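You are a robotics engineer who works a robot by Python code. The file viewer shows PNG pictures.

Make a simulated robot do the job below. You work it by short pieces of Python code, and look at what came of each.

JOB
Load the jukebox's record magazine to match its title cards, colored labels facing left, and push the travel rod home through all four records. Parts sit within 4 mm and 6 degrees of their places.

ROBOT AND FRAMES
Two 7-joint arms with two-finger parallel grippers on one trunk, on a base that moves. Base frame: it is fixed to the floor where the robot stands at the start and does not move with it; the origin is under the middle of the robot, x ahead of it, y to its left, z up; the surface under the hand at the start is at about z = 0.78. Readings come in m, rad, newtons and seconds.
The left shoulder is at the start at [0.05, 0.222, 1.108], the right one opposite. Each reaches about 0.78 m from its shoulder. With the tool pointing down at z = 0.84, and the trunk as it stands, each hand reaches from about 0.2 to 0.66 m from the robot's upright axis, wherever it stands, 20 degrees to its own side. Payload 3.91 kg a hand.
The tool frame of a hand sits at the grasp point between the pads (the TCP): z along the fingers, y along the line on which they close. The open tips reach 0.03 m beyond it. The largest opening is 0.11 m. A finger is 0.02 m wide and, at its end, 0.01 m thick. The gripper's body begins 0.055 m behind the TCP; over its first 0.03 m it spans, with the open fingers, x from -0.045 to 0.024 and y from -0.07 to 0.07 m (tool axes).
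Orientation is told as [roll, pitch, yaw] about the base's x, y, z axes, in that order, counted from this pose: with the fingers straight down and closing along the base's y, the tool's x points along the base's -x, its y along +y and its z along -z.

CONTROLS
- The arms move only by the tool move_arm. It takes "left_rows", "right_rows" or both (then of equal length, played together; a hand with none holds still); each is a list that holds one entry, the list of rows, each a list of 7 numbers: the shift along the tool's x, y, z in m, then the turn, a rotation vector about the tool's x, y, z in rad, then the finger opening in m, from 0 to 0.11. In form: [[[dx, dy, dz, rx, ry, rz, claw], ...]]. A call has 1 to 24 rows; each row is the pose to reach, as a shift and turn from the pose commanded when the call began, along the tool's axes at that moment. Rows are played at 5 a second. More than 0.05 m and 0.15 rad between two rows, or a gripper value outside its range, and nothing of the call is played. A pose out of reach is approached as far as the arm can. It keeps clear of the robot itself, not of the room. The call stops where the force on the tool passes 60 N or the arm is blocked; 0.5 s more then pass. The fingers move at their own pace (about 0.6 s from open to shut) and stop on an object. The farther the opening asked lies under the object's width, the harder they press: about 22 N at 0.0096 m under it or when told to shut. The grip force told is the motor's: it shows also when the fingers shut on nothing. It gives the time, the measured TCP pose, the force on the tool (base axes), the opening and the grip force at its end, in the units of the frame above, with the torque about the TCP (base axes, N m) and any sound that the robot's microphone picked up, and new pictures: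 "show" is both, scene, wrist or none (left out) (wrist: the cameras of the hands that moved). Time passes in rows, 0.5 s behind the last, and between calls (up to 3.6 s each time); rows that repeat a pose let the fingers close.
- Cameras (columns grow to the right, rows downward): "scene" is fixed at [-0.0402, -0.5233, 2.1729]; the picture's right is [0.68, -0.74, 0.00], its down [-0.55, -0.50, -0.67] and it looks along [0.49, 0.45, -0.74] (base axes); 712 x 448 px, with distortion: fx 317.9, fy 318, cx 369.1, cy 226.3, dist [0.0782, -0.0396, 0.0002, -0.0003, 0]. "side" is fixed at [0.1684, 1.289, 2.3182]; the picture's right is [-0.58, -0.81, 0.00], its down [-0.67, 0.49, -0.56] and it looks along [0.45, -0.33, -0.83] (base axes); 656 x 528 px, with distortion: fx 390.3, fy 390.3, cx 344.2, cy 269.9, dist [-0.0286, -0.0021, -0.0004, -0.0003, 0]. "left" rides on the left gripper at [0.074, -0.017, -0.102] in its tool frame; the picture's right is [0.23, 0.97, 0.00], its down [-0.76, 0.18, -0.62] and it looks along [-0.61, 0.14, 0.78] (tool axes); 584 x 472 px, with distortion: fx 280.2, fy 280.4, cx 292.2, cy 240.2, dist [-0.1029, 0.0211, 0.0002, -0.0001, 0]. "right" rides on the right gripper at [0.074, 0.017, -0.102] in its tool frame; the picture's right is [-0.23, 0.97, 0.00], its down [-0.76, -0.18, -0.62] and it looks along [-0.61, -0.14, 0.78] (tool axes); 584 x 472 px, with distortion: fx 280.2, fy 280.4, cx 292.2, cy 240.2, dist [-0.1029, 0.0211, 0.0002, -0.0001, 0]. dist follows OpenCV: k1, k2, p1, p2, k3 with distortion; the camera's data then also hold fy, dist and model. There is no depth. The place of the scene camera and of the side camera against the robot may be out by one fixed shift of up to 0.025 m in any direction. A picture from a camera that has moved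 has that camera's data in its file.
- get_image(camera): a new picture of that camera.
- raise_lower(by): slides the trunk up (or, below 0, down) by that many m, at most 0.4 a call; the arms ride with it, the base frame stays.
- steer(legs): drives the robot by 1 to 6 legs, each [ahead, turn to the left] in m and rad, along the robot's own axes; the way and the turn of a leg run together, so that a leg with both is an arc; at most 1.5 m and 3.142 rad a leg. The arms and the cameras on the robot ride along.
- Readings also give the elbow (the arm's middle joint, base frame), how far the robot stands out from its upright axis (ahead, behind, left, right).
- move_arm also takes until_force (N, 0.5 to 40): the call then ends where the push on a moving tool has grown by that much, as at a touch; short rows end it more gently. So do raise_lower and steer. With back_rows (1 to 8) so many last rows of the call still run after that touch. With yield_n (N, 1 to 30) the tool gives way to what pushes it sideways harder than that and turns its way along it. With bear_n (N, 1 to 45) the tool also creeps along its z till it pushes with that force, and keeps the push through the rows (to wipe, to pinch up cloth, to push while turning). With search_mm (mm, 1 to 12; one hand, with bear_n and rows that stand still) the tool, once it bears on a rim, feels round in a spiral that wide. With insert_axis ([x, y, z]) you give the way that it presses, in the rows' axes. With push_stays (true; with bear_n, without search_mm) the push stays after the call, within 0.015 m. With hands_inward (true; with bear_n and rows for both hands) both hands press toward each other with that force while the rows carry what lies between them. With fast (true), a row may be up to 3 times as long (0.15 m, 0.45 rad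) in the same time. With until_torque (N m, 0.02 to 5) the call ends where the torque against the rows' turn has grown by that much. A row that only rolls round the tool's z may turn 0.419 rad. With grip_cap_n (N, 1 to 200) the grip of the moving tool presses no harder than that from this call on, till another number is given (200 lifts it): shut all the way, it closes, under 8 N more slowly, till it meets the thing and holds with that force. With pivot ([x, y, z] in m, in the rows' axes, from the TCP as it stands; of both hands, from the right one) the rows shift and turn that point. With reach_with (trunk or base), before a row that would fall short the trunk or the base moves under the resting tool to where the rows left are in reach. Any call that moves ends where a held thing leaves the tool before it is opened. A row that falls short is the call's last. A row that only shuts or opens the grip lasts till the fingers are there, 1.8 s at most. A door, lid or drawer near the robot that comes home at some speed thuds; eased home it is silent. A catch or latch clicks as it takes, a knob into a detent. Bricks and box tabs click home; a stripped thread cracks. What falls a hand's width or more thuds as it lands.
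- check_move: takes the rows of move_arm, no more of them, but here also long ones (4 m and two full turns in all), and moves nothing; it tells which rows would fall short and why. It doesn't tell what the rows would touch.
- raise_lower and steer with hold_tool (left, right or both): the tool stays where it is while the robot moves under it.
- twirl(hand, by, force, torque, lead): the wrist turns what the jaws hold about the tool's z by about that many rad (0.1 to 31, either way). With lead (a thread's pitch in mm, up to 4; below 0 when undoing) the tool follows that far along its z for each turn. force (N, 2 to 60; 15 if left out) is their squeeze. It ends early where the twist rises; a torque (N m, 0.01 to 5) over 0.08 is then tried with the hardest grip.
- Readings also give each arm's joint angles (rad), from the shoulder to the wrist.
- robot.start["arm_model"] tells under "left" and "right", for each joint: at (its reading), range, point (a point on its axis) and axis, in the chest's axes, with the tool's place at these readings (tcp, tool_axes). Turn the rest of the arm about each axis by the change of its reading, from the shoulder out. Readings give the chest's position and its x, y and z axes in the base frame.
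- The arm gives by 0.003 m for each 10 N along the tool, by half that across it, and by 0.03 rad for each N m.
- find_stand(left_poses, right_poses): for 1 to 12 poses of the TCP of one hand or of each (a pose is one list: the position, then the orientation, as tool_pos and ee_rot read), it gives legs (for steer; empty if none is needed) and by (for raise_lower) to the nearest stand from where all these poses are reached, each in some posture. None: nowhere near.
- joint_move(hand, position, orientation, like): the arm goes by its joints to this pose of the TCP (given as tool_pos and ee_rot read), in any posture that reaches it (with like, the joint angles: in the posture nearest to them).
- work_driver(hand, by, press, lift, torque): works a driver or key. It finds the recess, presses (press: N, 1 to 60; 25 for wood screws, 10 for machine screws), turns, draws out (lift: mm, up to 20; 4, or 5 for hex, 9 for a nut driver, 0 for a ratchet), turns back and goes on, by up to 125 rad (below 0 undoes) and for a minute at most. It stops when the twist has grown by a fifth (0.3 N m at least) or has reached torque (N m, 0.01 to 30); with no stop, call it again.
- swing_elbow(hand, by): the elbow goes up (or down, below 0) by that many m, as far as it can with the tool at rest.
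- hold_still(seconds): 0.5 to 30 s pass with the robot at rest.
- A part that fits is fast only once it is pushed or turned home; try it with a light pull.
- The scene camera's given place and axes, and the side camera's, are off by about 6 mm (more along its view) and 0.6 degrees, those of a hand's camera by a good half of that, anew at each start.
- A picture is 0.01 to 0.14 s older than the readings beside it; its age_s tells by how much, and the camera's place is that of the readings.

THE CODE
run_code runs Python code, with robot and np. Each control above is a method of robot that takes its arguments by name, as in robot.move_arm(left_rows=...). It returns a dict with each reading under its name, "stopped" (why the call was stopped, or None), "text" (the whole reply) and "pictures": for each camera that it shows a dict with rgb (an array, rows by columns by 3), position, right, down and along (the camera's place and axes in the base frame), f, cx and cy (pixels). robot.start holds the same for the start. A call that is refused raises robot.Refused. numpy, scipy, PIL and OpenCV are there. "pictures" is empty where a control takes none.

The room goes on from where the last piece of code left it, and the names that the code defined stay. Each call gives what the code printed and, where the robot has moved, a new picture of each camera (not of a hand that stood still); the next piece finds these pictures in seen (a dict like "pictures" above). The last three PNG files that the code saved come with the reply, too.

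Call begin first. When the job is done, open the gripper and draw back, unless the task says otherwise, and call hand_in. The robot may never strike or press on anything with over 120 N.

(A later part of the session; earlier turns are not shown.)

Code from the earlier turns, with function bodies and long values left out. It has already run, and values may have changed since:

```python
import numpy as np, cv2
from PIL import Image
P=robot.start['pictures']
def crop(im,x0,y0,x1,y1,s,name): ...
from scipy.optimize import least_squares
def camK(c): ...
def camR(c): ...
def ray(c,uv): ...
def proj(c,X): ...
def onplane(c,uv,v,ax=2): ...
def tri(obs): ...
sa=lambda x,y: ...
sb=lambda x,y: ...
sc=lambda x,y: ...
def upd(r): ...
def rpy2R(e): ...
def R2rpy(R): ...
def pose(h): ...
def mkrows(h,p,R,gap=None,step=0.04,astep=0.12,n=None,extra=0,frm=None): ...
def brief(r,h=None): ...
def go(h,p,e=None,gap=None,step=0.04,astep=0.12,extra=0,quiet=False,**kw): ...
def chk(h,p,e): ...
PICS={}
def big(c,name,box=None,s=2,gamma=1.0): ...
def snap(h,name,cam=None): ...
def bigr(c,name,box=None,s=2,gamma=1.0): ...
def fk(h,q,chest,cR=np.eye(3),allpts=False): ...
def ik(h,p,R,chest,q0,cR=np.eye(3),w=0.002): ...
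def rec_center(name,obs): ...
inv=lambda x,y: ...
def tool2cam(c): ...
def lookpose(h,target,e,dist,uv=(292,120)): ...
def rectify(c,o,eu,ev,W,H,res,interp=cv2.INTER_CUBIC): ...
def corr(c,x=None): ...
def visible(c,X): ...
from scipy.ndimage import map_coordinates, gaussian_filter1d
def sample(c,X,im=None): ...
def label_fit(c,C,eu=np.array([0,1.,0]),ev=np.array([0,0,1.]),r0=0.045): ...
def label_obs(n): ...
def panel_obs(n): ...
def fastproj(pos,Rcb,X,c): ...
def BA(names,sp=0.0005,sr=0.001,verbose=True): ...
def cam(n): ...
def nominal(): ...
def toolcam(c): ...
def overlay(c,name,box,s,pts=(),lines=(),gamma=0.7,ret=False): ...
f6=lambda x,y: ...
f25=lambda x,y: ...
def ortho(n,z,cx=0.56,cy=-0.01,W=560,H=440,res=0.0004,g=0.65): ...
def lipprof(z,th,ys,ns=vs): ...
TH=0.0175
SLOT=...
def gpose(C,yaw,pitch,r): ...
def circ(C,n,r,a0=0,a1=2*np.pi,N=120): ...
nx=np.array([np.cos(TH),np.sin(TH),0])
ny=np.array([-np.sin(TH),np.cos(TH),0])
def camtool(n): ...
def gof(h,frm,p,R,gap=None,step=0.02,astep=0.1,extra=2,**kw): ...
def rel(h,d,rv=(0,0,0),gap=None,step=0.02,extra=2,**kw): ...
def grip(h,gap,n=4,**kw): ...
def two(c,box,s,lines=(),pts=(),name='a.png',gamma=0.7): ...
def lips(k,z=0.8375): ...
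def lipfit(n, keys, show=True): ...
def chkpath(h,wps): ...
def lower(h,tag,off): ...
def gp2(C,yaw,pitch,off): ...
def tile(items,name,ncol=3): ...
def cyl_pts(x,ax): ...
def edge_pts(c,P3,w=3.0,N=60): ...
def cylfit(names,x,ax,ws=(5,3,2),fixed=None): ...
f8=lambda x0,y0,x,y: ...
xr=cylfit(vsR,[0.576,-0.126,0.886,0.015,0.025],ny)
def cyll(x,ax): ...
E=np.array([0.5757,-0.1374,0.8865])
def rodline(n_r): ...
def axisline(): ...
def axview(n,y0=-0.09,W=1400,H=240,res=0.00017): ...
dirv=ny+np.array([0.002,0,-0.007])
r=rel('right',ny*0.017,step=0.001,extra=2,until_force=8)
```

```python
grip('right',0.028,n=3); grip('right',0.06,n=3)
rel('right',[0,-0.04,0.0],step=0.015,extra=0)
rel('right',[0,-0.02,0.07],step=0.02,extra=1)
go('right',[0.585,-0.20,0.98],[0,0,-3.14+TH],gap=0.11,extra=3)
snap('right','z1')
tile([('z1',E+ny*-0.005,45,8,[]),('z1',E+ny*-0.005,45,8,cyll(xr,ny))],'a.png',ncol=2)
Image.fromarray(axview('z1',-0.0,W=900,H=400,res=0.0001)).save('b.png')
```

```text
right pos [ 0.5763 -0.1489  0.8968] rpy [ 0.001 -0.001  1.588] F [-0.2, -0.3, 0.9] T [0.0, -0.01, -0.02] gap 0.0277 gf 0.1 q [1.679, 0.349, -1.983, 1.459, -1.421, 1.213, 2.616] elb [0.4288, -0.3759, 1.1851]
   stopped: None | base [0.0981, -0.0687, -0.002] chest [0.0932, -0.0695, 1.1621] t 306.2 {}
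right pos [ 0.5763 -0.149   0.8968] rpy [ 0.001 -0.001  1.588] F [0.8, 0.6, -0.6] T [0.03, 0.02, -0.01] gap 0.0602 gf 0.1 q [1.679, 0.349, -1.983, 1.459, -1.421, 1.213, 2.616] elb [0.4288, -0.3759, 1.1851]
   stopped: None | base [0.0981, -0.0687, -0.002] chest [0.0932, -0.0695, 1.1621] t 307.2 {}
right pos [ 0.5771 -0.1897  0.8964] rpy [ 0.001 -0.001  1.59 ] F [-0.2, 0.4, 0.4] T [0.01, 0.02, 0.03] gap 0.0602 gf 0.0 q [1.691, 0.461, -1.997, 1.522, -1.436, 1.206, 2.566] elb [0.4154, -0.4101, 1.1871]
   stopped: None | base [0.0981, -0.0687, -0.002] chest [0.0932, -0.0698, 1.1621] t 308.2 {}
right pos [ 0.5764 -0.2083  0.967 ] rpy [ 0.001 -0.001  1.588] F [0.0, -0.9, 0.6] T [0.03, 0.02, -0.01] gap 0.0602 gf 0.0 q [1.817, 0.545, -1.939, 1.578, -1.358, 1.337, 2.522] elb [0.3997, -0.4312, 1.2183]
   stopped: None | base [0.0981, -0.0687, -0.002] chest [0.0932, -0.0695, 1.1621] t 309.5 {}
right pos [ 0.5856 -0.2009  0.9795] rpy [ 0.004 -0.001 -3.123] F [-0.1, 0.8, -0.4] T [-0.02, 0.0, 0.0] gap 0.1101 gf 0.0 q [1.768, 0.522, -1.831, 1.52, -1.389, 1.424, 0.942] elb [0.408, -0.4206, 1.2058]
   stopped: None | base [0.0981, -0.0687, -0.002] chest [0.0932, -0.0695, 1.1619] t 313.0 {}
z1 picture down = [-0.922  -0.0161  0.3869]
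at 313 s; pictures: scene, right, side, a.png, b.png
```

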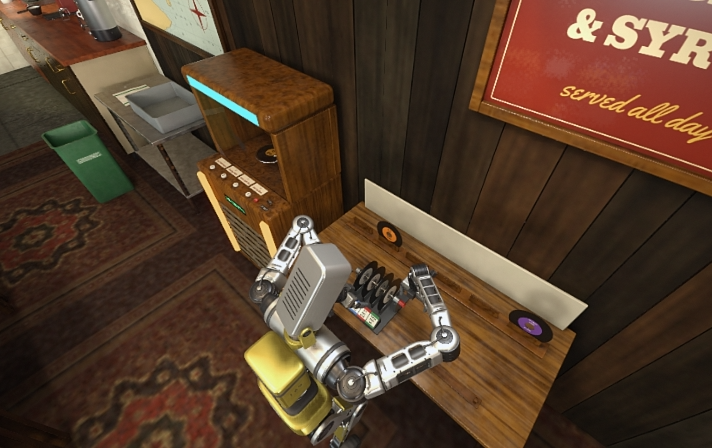

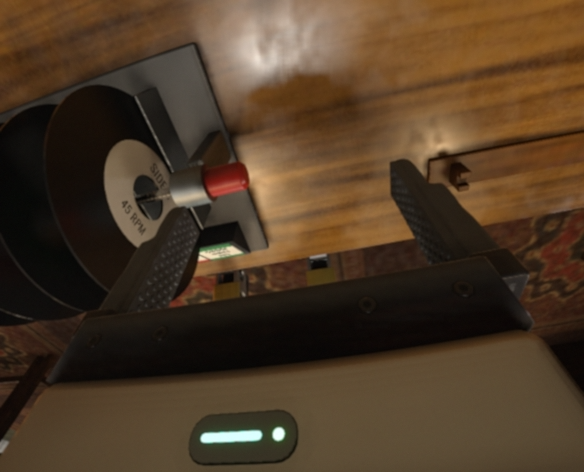

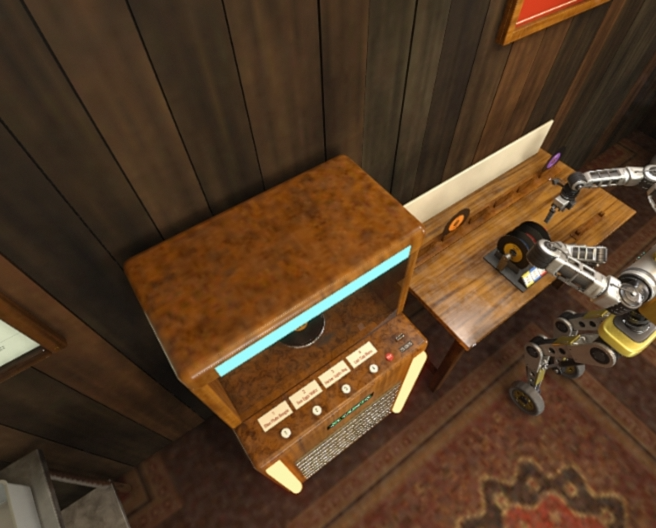

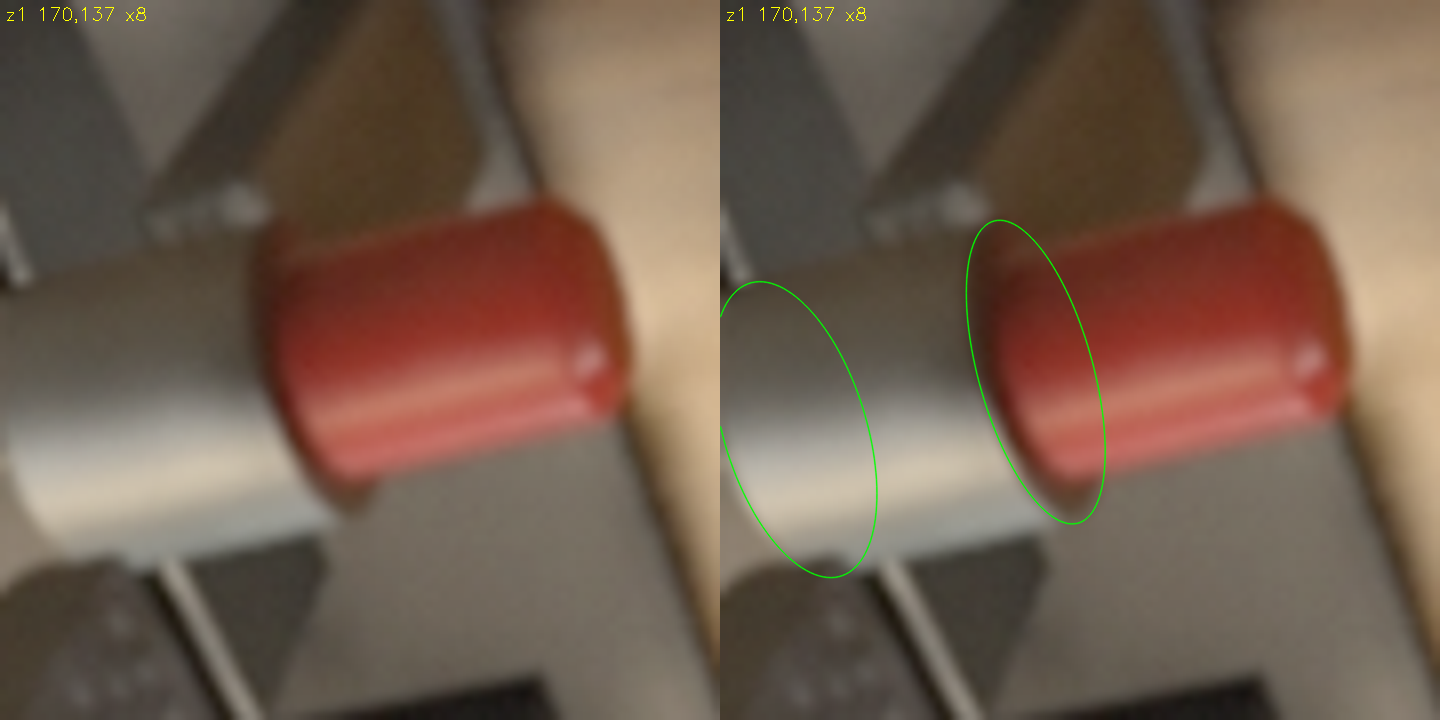

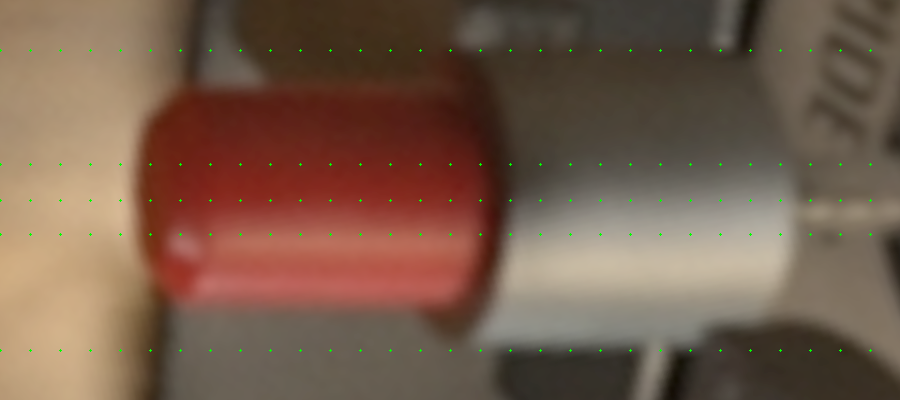

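```python
rel('left',[0.0,0.0,0.10],step=0.02,extra=1)
go('left',[0.44,0.25,1.10],[0,0,0],step=0.03)
go('right',[0.585,-0.20,1.04],[0,0,-3.14+TH],quiet=True)
for i,y in enumerate([-0.117,-0.04,0.06]):
    go('right',[0.56,y,1.035],[0,0,-3.14+TH],extra=3,step=0.025,quiet=True); snap('right',f'z{i+2}')
go('right',[0.50,-0.02,1.04],[0,0,-1.57],extra=3,step=0.025,quiet=True); snap('right','z5')
go('right',[0.56,-0.02,1.04],[0,0.1,0],extra=3,step=0.025); snap('right','z6')
Image.fromarray(axview('z2',-0.0,W=900,H=400,res=0.0001)).save('b.png')
ims=[overlay(cam(n),'',(100,0,480,280),2,lines=[circ([*SLOT[k],0.8863],ny,0.0875,-1.7,1.7) for k in SLOT],ret=True,gamma=0.6) for n in ['z3','z4','z6','o11']]
Image.fromarray(np.vstack([np.hstack(ims[:2]),np.hstack(ims[2:])])).save('a.png')
```

```text
left pos [ 0.4288 -0.0035  0.9941] rpy [-0.003 -0.68  -0.139] F [-0.5, 0.3, 0.5] T [0.02, -0.02, -0.01] gap 0.1098 gf 0.1 q [1.815, 0.473, -1.862, 2.513, -2.231, 1.534, -1.164] elb [0.4108, 0.2693, 1.2216]
   stopped: None | base [0.0981, -0.0687, -0.002] chest [0.0933, -0.0694, 1.1619] t 313.7 {}
left pos [0.4317 0.0023 0.9978] rpy [-0.004 -0.657 -0.13 ] F [0.9, 0.5, -0.3] T [0.01, 0.01, -0.03] gap 0.1098 gf 0.2 q [1.829, 0.518, -1.85, 2.513, -2.19, 1.508, -1.201] elb [0.4059, 0.2871, 1.2257]
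   stopped: None | base [0.0981, -0.0687, -0.002] chest [0.0933, -0.0697, 1.1619] t 314.3 {}
right pos [ 0.5599 -0.0181  1.0408] rpy [-0.004  0.104 -0.003] F [-0.4, -0.5, -0.2] T [-0.01, 0.04, 0.01] gap 0.1101 gf 0.1 q [1.696, -0.014, -1.525, 1.105, -1.386, 1.712, -2.004] elb [0.4379, -0.2685, 1.1996]
   stopped: None | base [0.0981, -0.0687, -0.002] chest [0.0939, -0.0693, 1.1637] t 326.5 {}
z2 picture down = [-0.9763 -0.0171  0.2158]
at 327 s; pictures: scene, right, left, side, b.png, a.png
```

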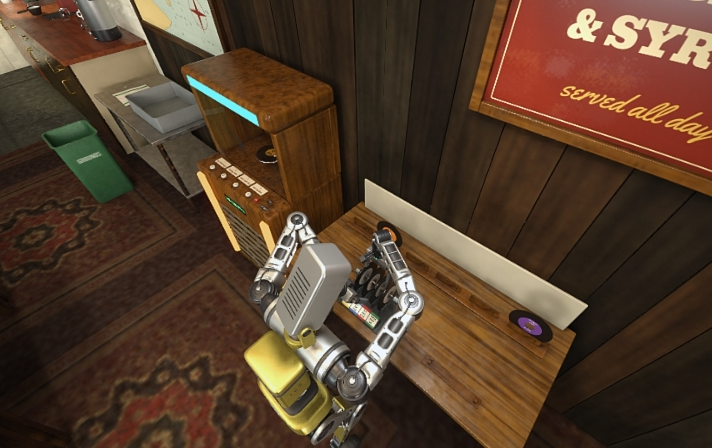

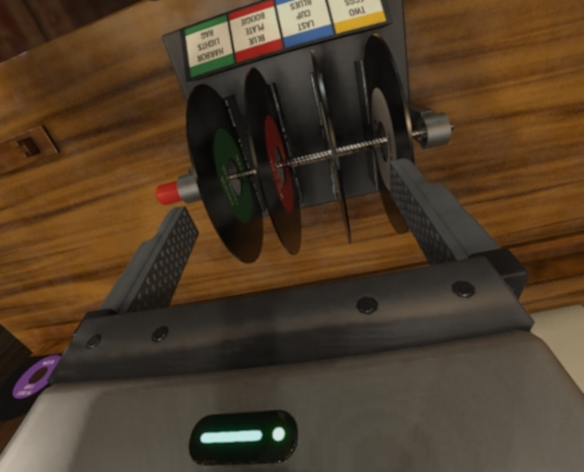

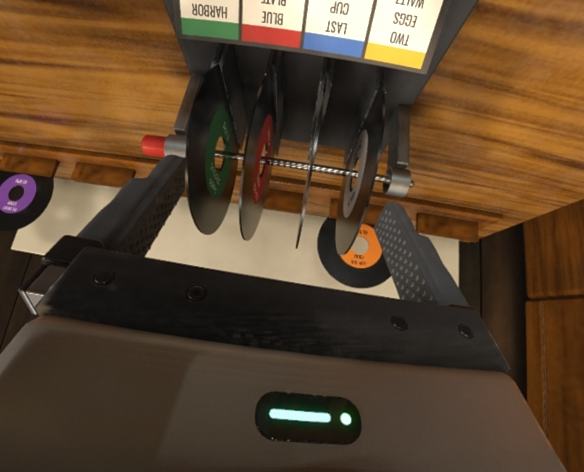

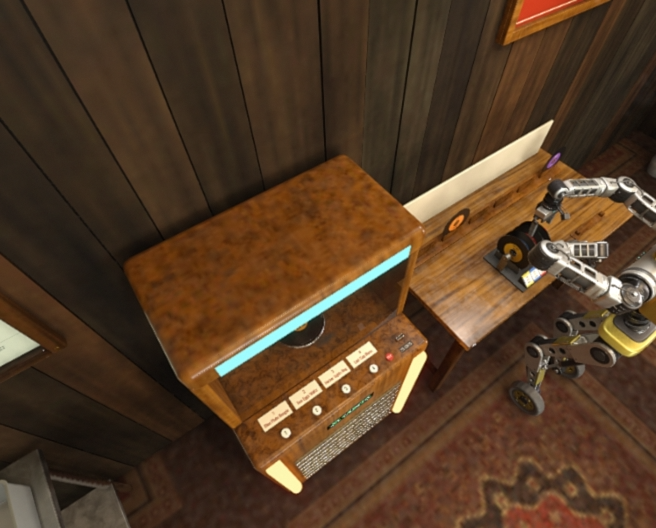

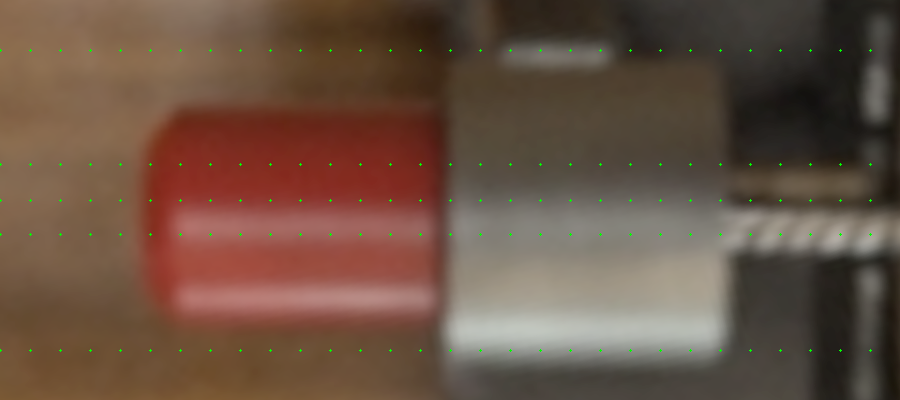

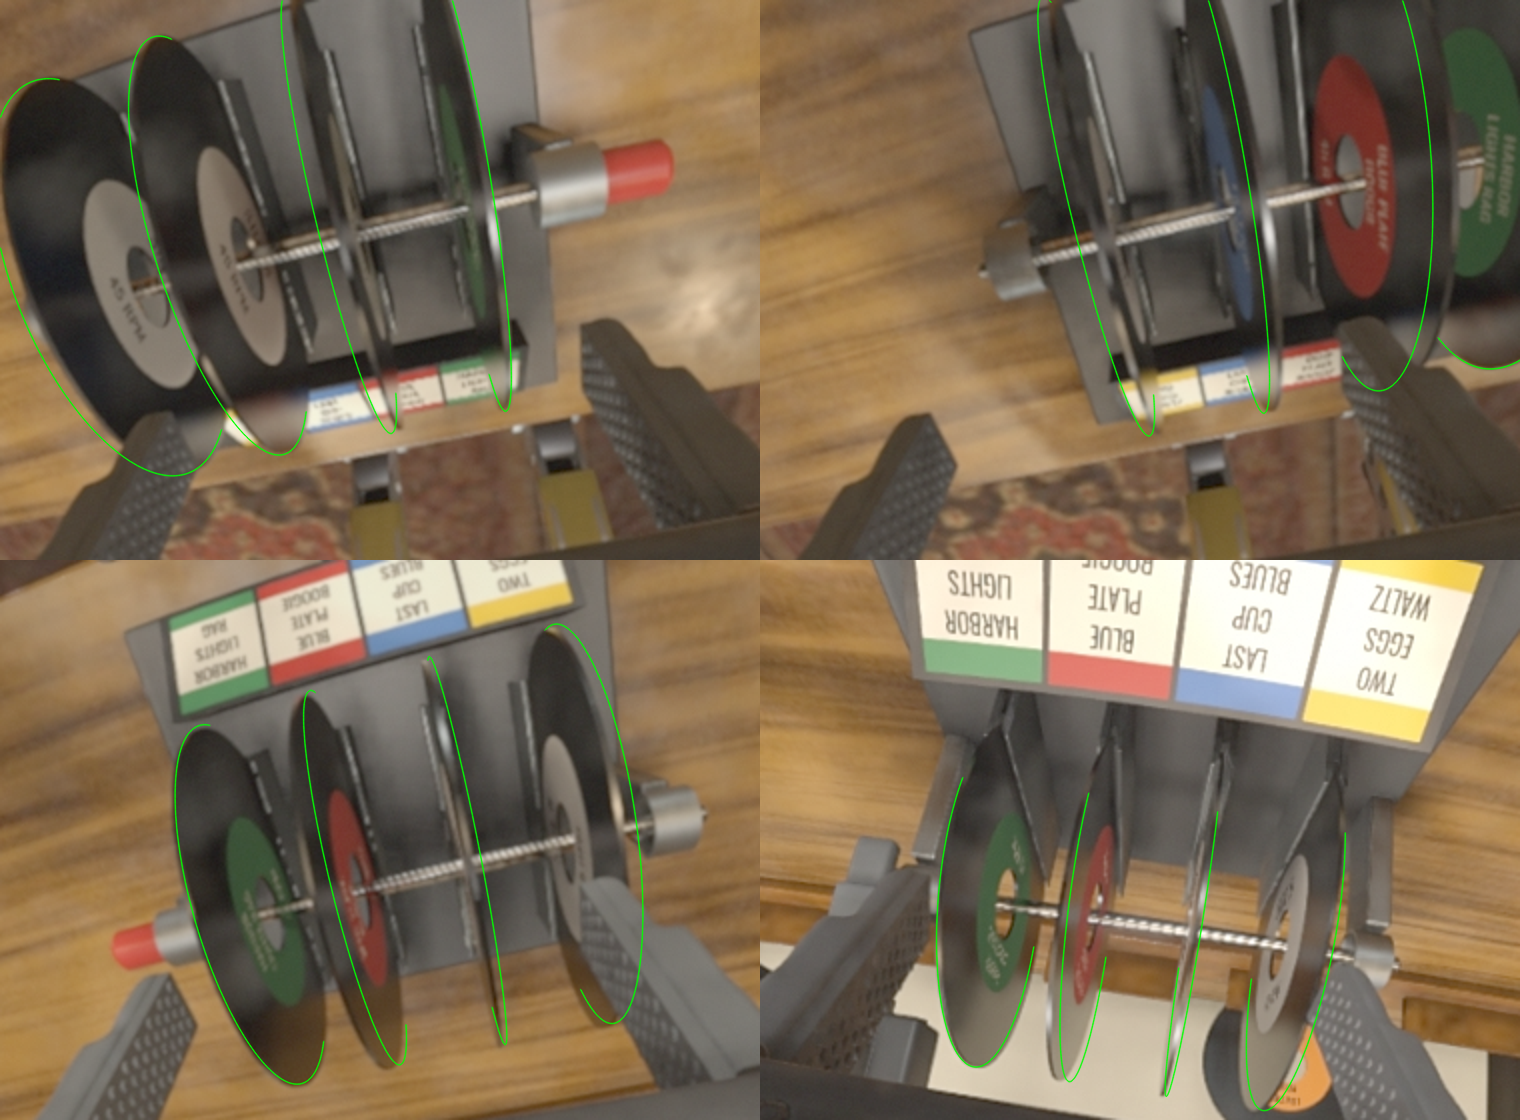

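```python
go('right',[0.60,-0.06,1.09],[0,0.1,0],step=0.02,quiet=True)
r=go('right',[0.52,-0.36,1.10],[0,0,0],step=0.03)
brief(r,'left'); print(r['text'][-250:])
print(chkpath('left',[([0.46,0.0,1.06],[0,-0.2,-0.1]),([0.46,0.25,1.10],[0,0,0])]))
print('z5',camtool('z5')[0],R2rpy(camtool('z5')[1]),'z4',camtool('z4')[0],'z3',camtool('z3')[0])
big(PICS['z5'],'a.png',None,2,0.7)
```

```text
right pos [ 0.5196 -0.359   1.0997] rpy [-0.002 -0.002  0.001] F [1.1, 0.9, -0.6] T [0.01, 0.02, 0.0] gap 0.1101 gf 0.0 q [1.78, 1.025, -1.424, 1.761, -1.398, 1.869, -2.372] elb [0.3113, -0.535, 1.2007]
   stopped: None | base [0.0981, -0.0687, -0.002] chest [0.0939, -0.0692, 1.1636] t 330.4 {}
left pos [0.4315 0.0025 0.9976] rpy [-0.006 -0.655 -0.128] F [0.9, 0.6, -0.3] T [0.01, 0.01, 0.02] gap 0.1098 gf 0.2 q [1.826, 0.515, -1.855, 2.512, -2.197, 1.51, -1.197] elb [0.403, 0.2829, 1.2265]
   stopped: None | base [0.0981, -0.0687, -0.002] chest [0.0939, -0.0692, 1.1636] t 330.4 {}
 (down, up): [-0.404, 0.079]
robot x, y, heading: [0.0981, -0.0687, -0.002]
stands out: [0.476, 0.293, 0.419, 0.531]
chest position: [0.0939, -0.0692, 1.1636]
chest axes: [[1.0, -0.001, 0.0], [0.001, 1.0, -0.0001], [0.0, 0.0001, 1.0]]
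stops so far: 1
every row is in reach
z5 [ 0.4999 -0.0222  1.0389] [-0.0018  0.0009 -1.5612] z4 [0.5587 0.0596 1.034 ] z3 [ 0.5588 -0.0402  1.0345]
at 330 s; pictures: scene, right, side, a.png
```

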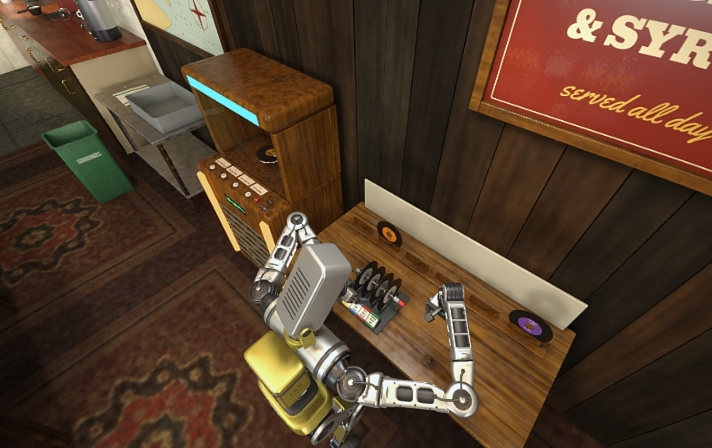

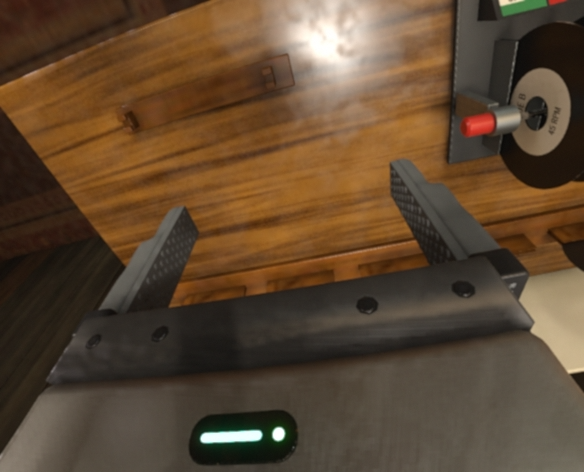

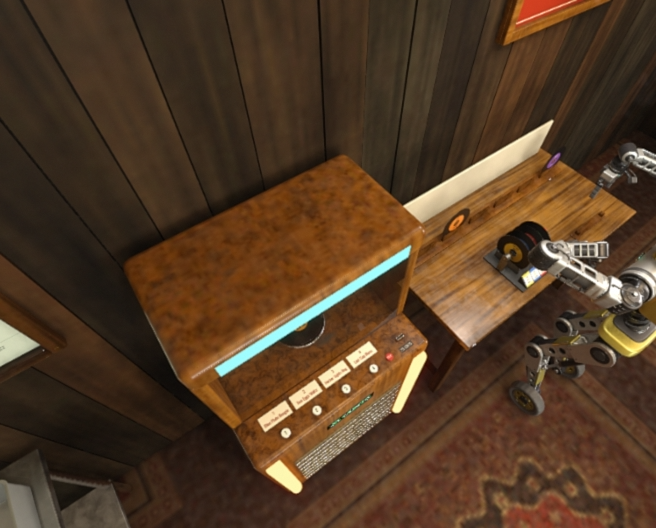

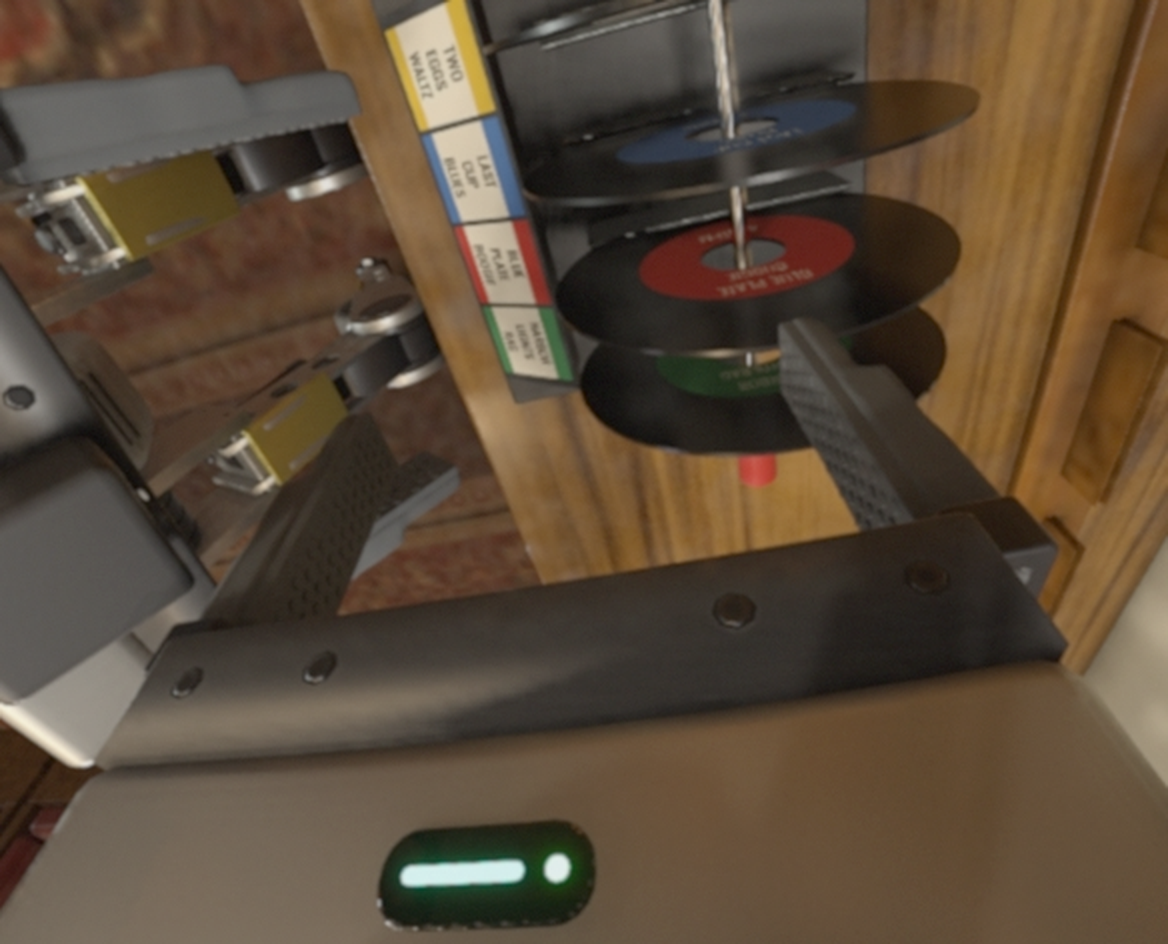

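```python
r=go('left',[0.46,0.0,1.06],[0,-0.2,-0.1],step=0.015,astep=0.08,extra=1)
if np.linalg.norm(np.array(r['left_tool_pos'])-[0.46,0,1.06])<0.01:
    r=go('left',[0.46,0.25,1.10],[0,0,0],step=0.025,extra=2)
snap('left','z7')
# label centres (coloured side and B side) from several views
def rec_pose(k,names):
    C0=np.array([*SLOT[k],0.8863]); x=np.zeros(5)
    def geom(x):
        n=ny+x[3]*np.array([0,0,-1.])+x[4]*nx; n/=np.linalg.norm(n); return C0+x[0]*nx+x[1]*ny+[0,0,x[2]],n
    for w in (0.012,0.005,0.003):
        Ed=[]
        for nme in names:
            c=cam(nme); C,n=geom(x); side=np.sign((c['position']-C)@n)
            v=np.array([0,0,1.])-n*n[2];v/=np.linalg.norm(v);u=np.cross(v,n); a=np.linspace(0,2*np.pi,60,endpoint=False)
            Cf=C+side*0.0015*n; dirs=np.cos(a)[:,None]*u+np.sin(a)[:,None]*v; P3=Cf+0.0476*dirs
            if abs((c['position']-C)@n)<0.04: continue
            ok=visible(c,P3)&(np.sin(a)>-0.8)
            for k2 in SLOT:
                if k2==k: continue
                C2=np.array([*SLOT[k2],0.8863]); t=((C2-P3)@ny)/((c['position']-P3)@ny); Q=P3+t[:,None]*(c['position']-P3)
                ok&=~((t>0)&(t<1)&(np.linalg.norm(Q-C2,axis=1)<0.102))
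            rr=0.0476+np.linspace(-w,w,61); I=sample(c,Cf+dirs[:,None]*rr[None,:,None]).max(-1)
            g=-np.gradient(gaussian_filter1d(I,2,axis=1),axis=1); j=g.argmax(1); ok&=(I[:,:8].mean(1)-I[:,-8:].mean(1)>25)&(j>1)&(j<59)
            if ok.sum()>8: Ed.append((c,side,[ray(c,uv) for uv in proj(c,(Cf+dirs*rr[j][:,None])[ok])]))
        def f(x):
            C,n=geom(x); o=[]
            for c,side,rs in Ed:
                O=rs[0][0];Dd=np.array([d for _,d in rs]);Cf=C+side*0.0015*n;t=((Cf-O)@n)/(Dd@n);Q=O+t[:,None]*Dd
                o.append((np.linalg.norm(Q-Cf,axis=1)-0.0476)*np.sqrt(np.abs(Dd@n)))
            return np.r_[np.concatenate(o)/0.0005,x[3:]/0.03]
        x=least_squares(f,x,loss='cauchy',x_scale=[.001,.001,.001,.01,.01]).x
    print(k,'views',len(Ed),'offset mm (along slot, sideways, up)',(x[:3]*1000).round(1),'lean,yaw deg',np.degrees(x[3:]).round(1)); return geom(x)
RP={k:rec_pose(k,['L1','o4','o5','o9','o11','z1','z2','z3','z4','z5','z6','z7','sy4']) for k in SLOT}
ims=[overlay(cam(n),'',(100,0,480,280),2,lines=[circ(*RP[k],0.0875,-1.7,1.7) for k in SLOT],ret=True,gamma=0.6) for n in ['z3','z4','z6','o11']]
Image.fromarray(np.vstack([np.hstack(ims[:2]),np.hstack(ims[2:])])).save('a.png')
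```

```text
left pos [ 0.4586 -0.0006  1.0609] rpy [ 0.004 -0.201 -0.102] F [0.2, 0.6, 0.4] T [-0.01, 0.01, -0.01] gap 0.1098 gf 0.1 q [1.916, 0.545, -1.623, 2.096, -1.45, 1.511, -1.695] elb [0.3894, 0.2885, 1.2505]
   stopped: None | base [0.0981, -0.0687, -0.002] chest [0.0938, -0.0693, 1.1636] t 332.2 {}
left pos [0.4601 0.2517 1.0985] rpy [-0.001  0.004 -0.003] F [1.0, -0.5, 0.0] T [-0.02, 0.04, -0.02] gap 0.1098 gf 0.2 q [1.986, 1.241, -1.606, 1.97, -1.299, 1.85, -2.379] elb [0.249, 0.4231, 1.205]
   stopped: None | base [0.0981, -0.0687, -0.002] chest [0.0934, -0.0689, 1.1598] t 335.0 {}
yellow views 6 offset mm (along slot, sideways, up) [-0.8 -1.7  1. ] lean,yaw deg [-2.   0.1]
blue views 4 offset mm (along slot, sideways, up) [-0.7 -0.7  0.5] lean,yaw deg [-1.1 -0.5]
red views 7 offset mm (along slot, sideways, up) [-1.3 -2.4  0.4] lean,yaw deg [-2.   0.3]
green views 4 offset mm (along slot, sideways, up) [-1.   1.2 -0.6] lean,yaw deg [ 0.  -0.5]
at 335 s; pictures: scene, left, side, a.png
```

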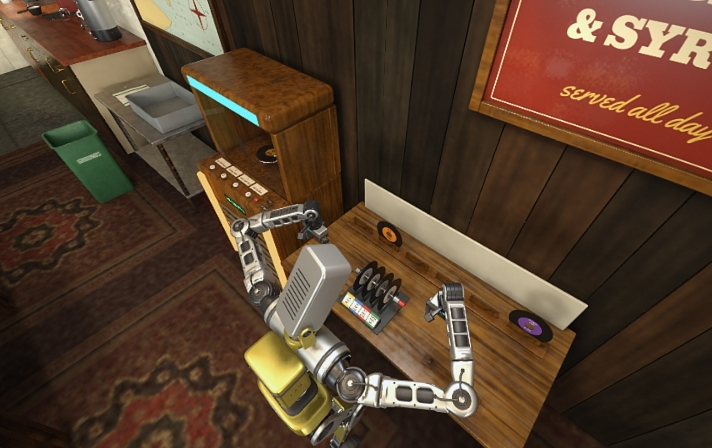

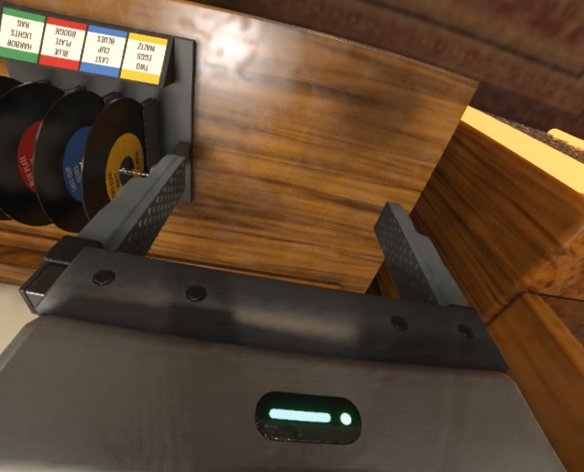

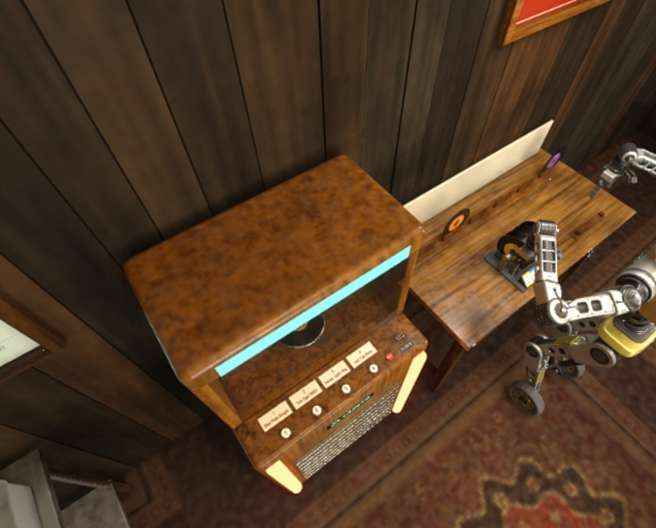

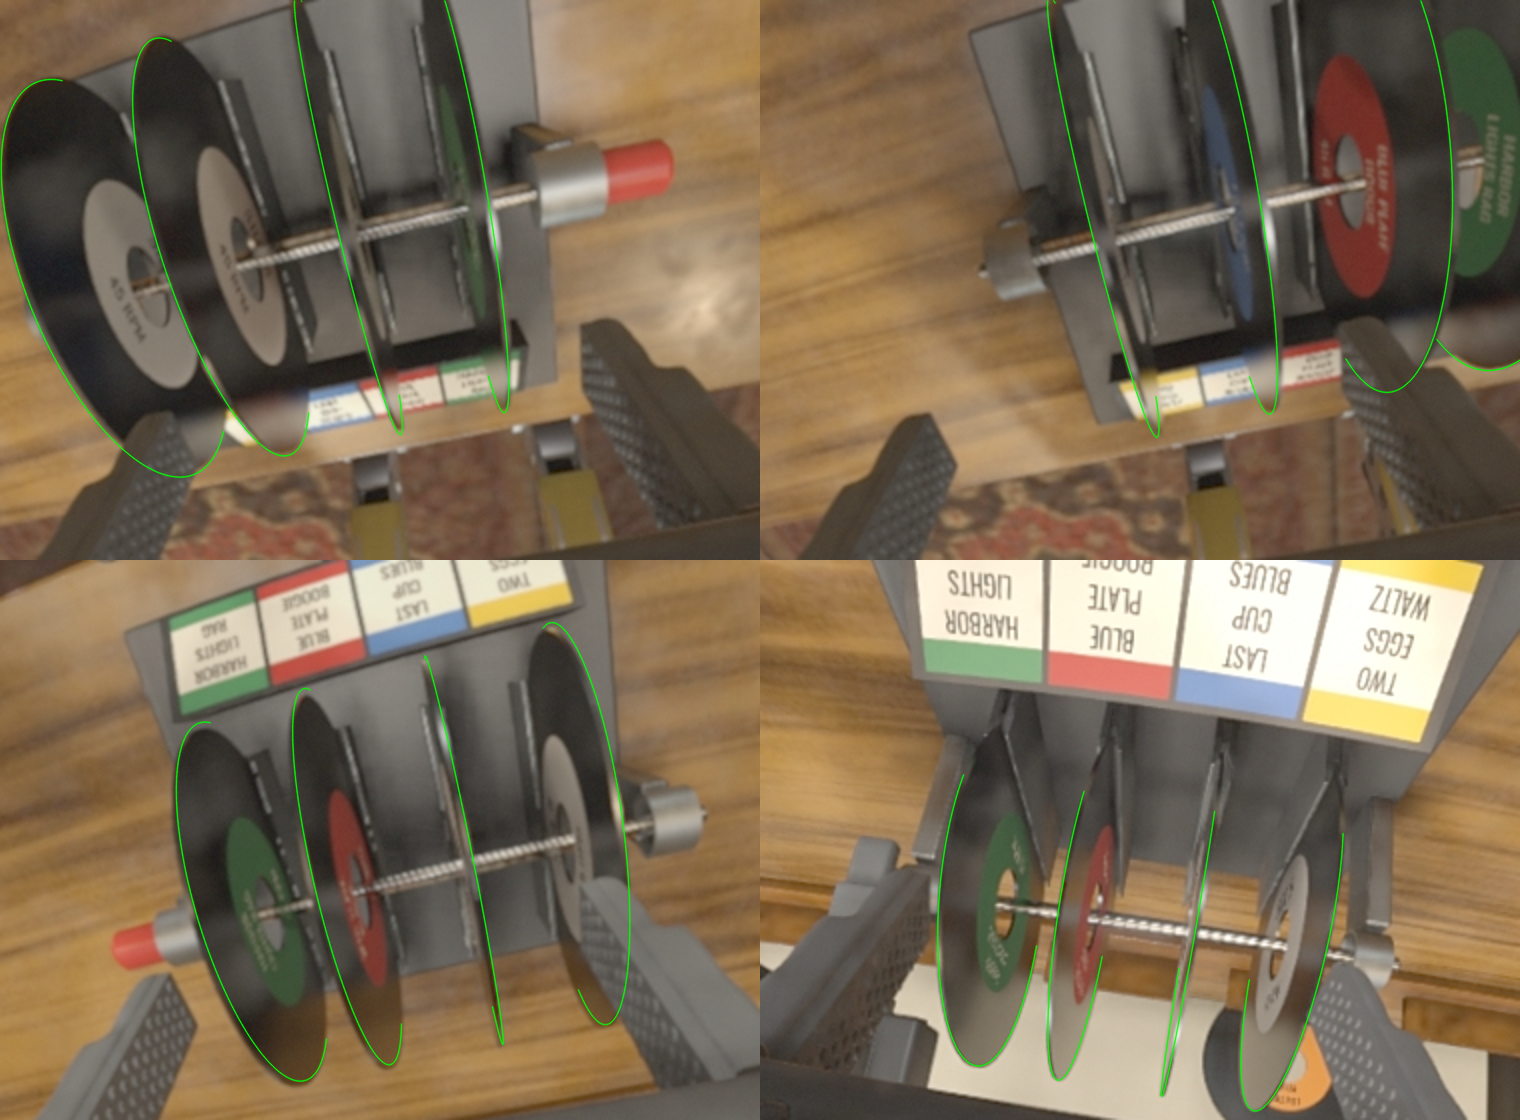

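```python
r=upd(robot.hold_still(seconds=3)); brief(r)
s=robot.get_image(camera='scene')['pictures']['scene']
a=np.hstack([np.asarray(P['scene']['rgb'])[170:440,320:600],np.asarray(s['rgb'])[170:440,320:600]])
Image.fromarray(a).resize((1680,810),Image.LANCZOS).save('a.png')
snap('right','z8'); big(PICS['z8'],'b.png',(424,40,584,200),5,0.7)
```

```text
left pos [0.4599 0.2518 1.0983] rpy [ 0.001  0.004 -0.001] F [0.8, 0.5, -0.4] T [0.04, -0.04, 0.0] gap 0.1098 gf 0.0 q [1.986, 1.241, -1.606, 1.97, -1.299, 1.85, -2.377] elb [0.249, 0.4231, 1.205]
right pos [ 0.5198 -0.3586  1.0989] rpy [-0.003 -0.002 -0.001] F [0.1, 0.2, -0.2] T [0.01, 0.0, -0.01] gap 0.1101 gf 0.0 q [1.822, 1.023, -1.468, 1.756, -1.381, 1.857, -2.375] elb [0.3101, -0.533, 1.2059]
   stopped: None | base [0.0981, -0.0687, -0.002] chest [0.0932, -0.0687, 1.1598] t 338.0 {}
at 338 s; pictures: scene, side, a.png, b.png
```

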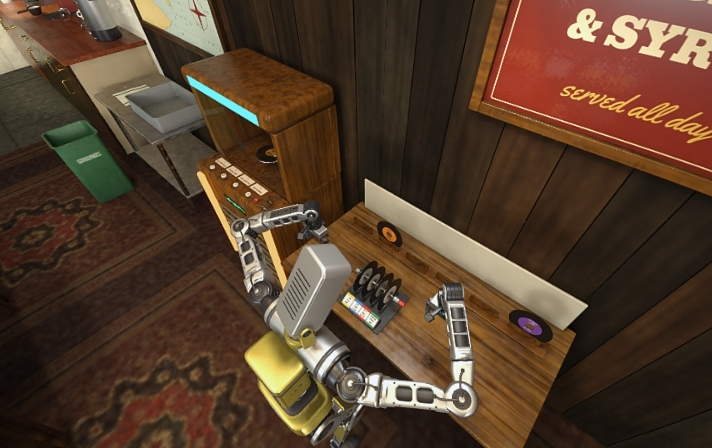

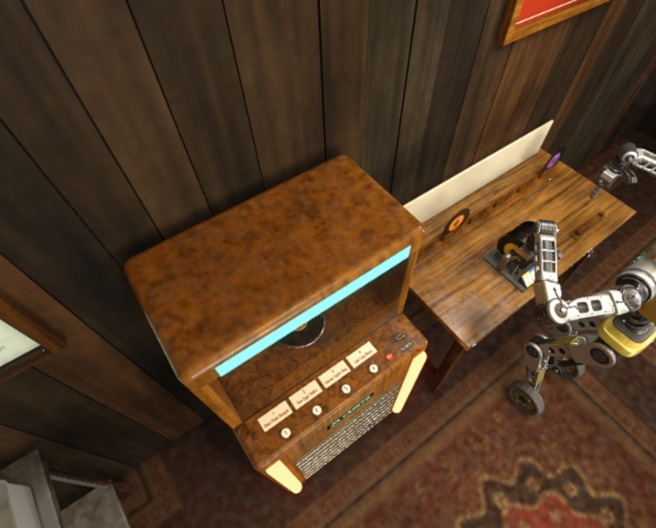

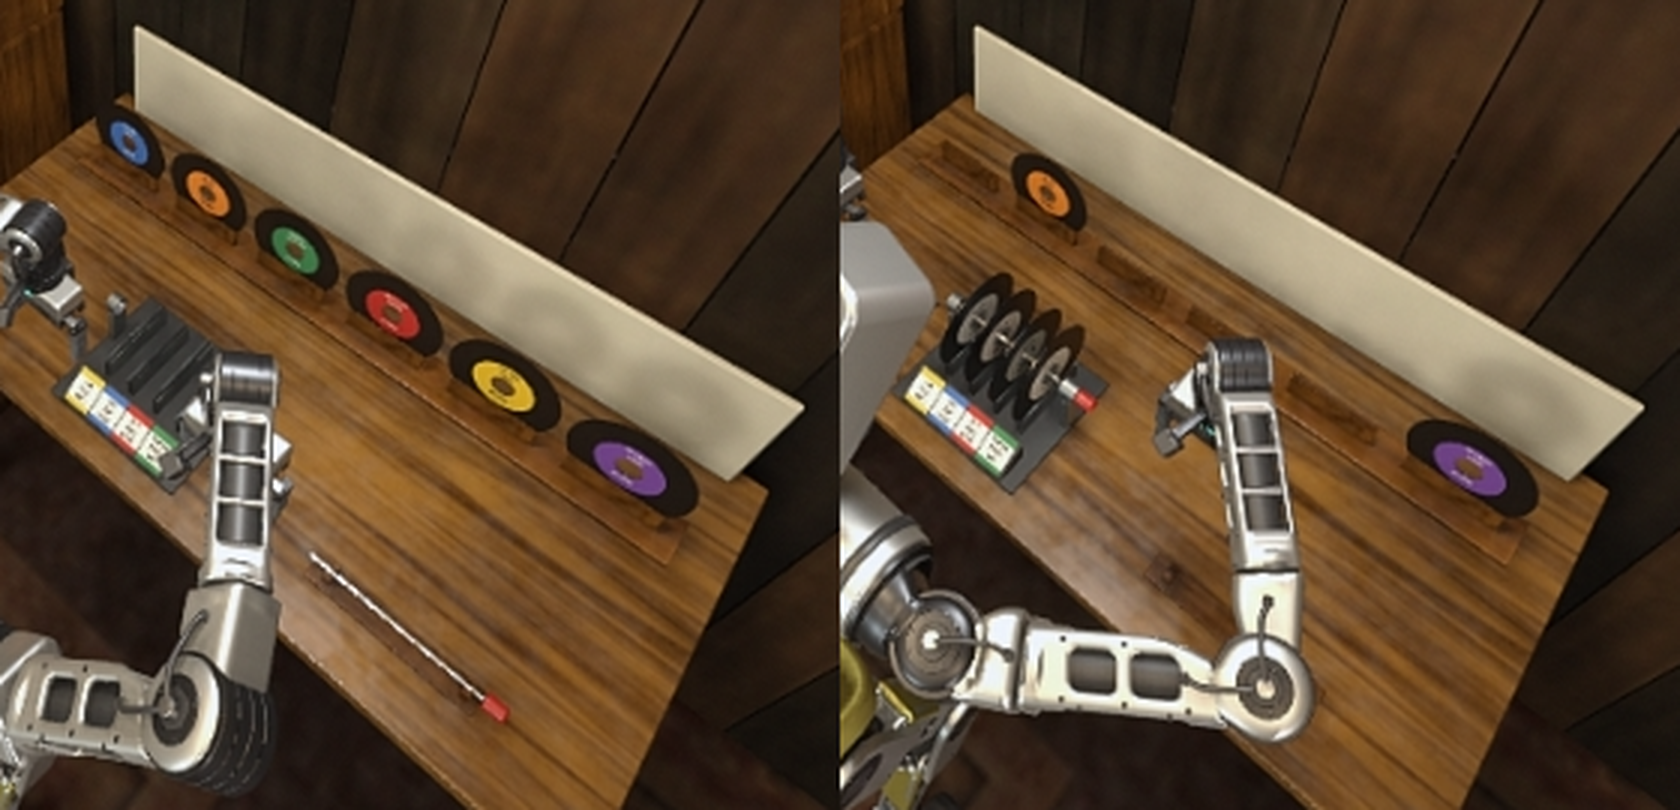

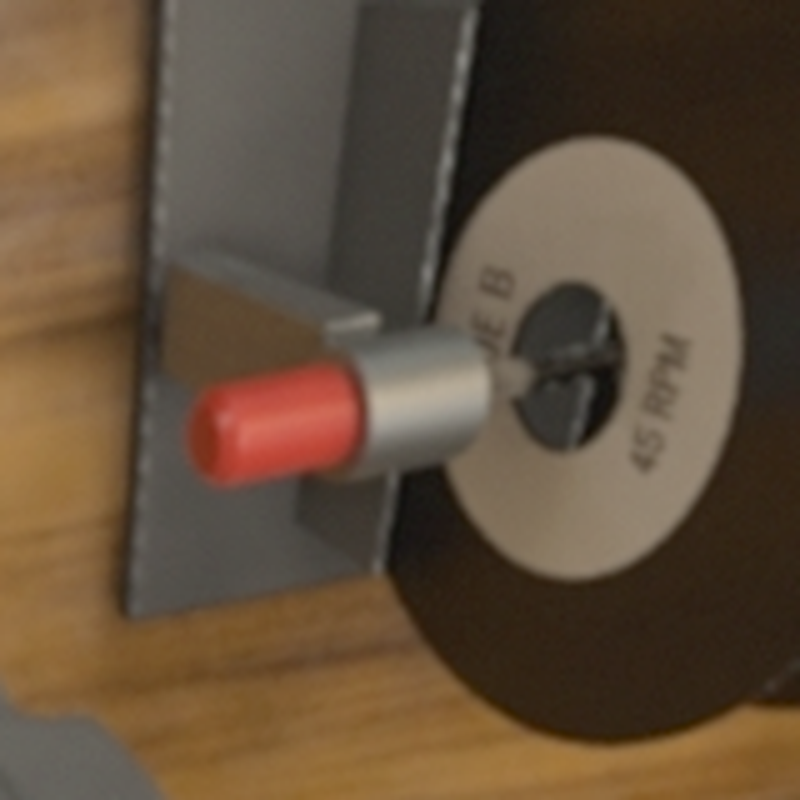

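Request:
hand_in()

```text
Handed in.
```

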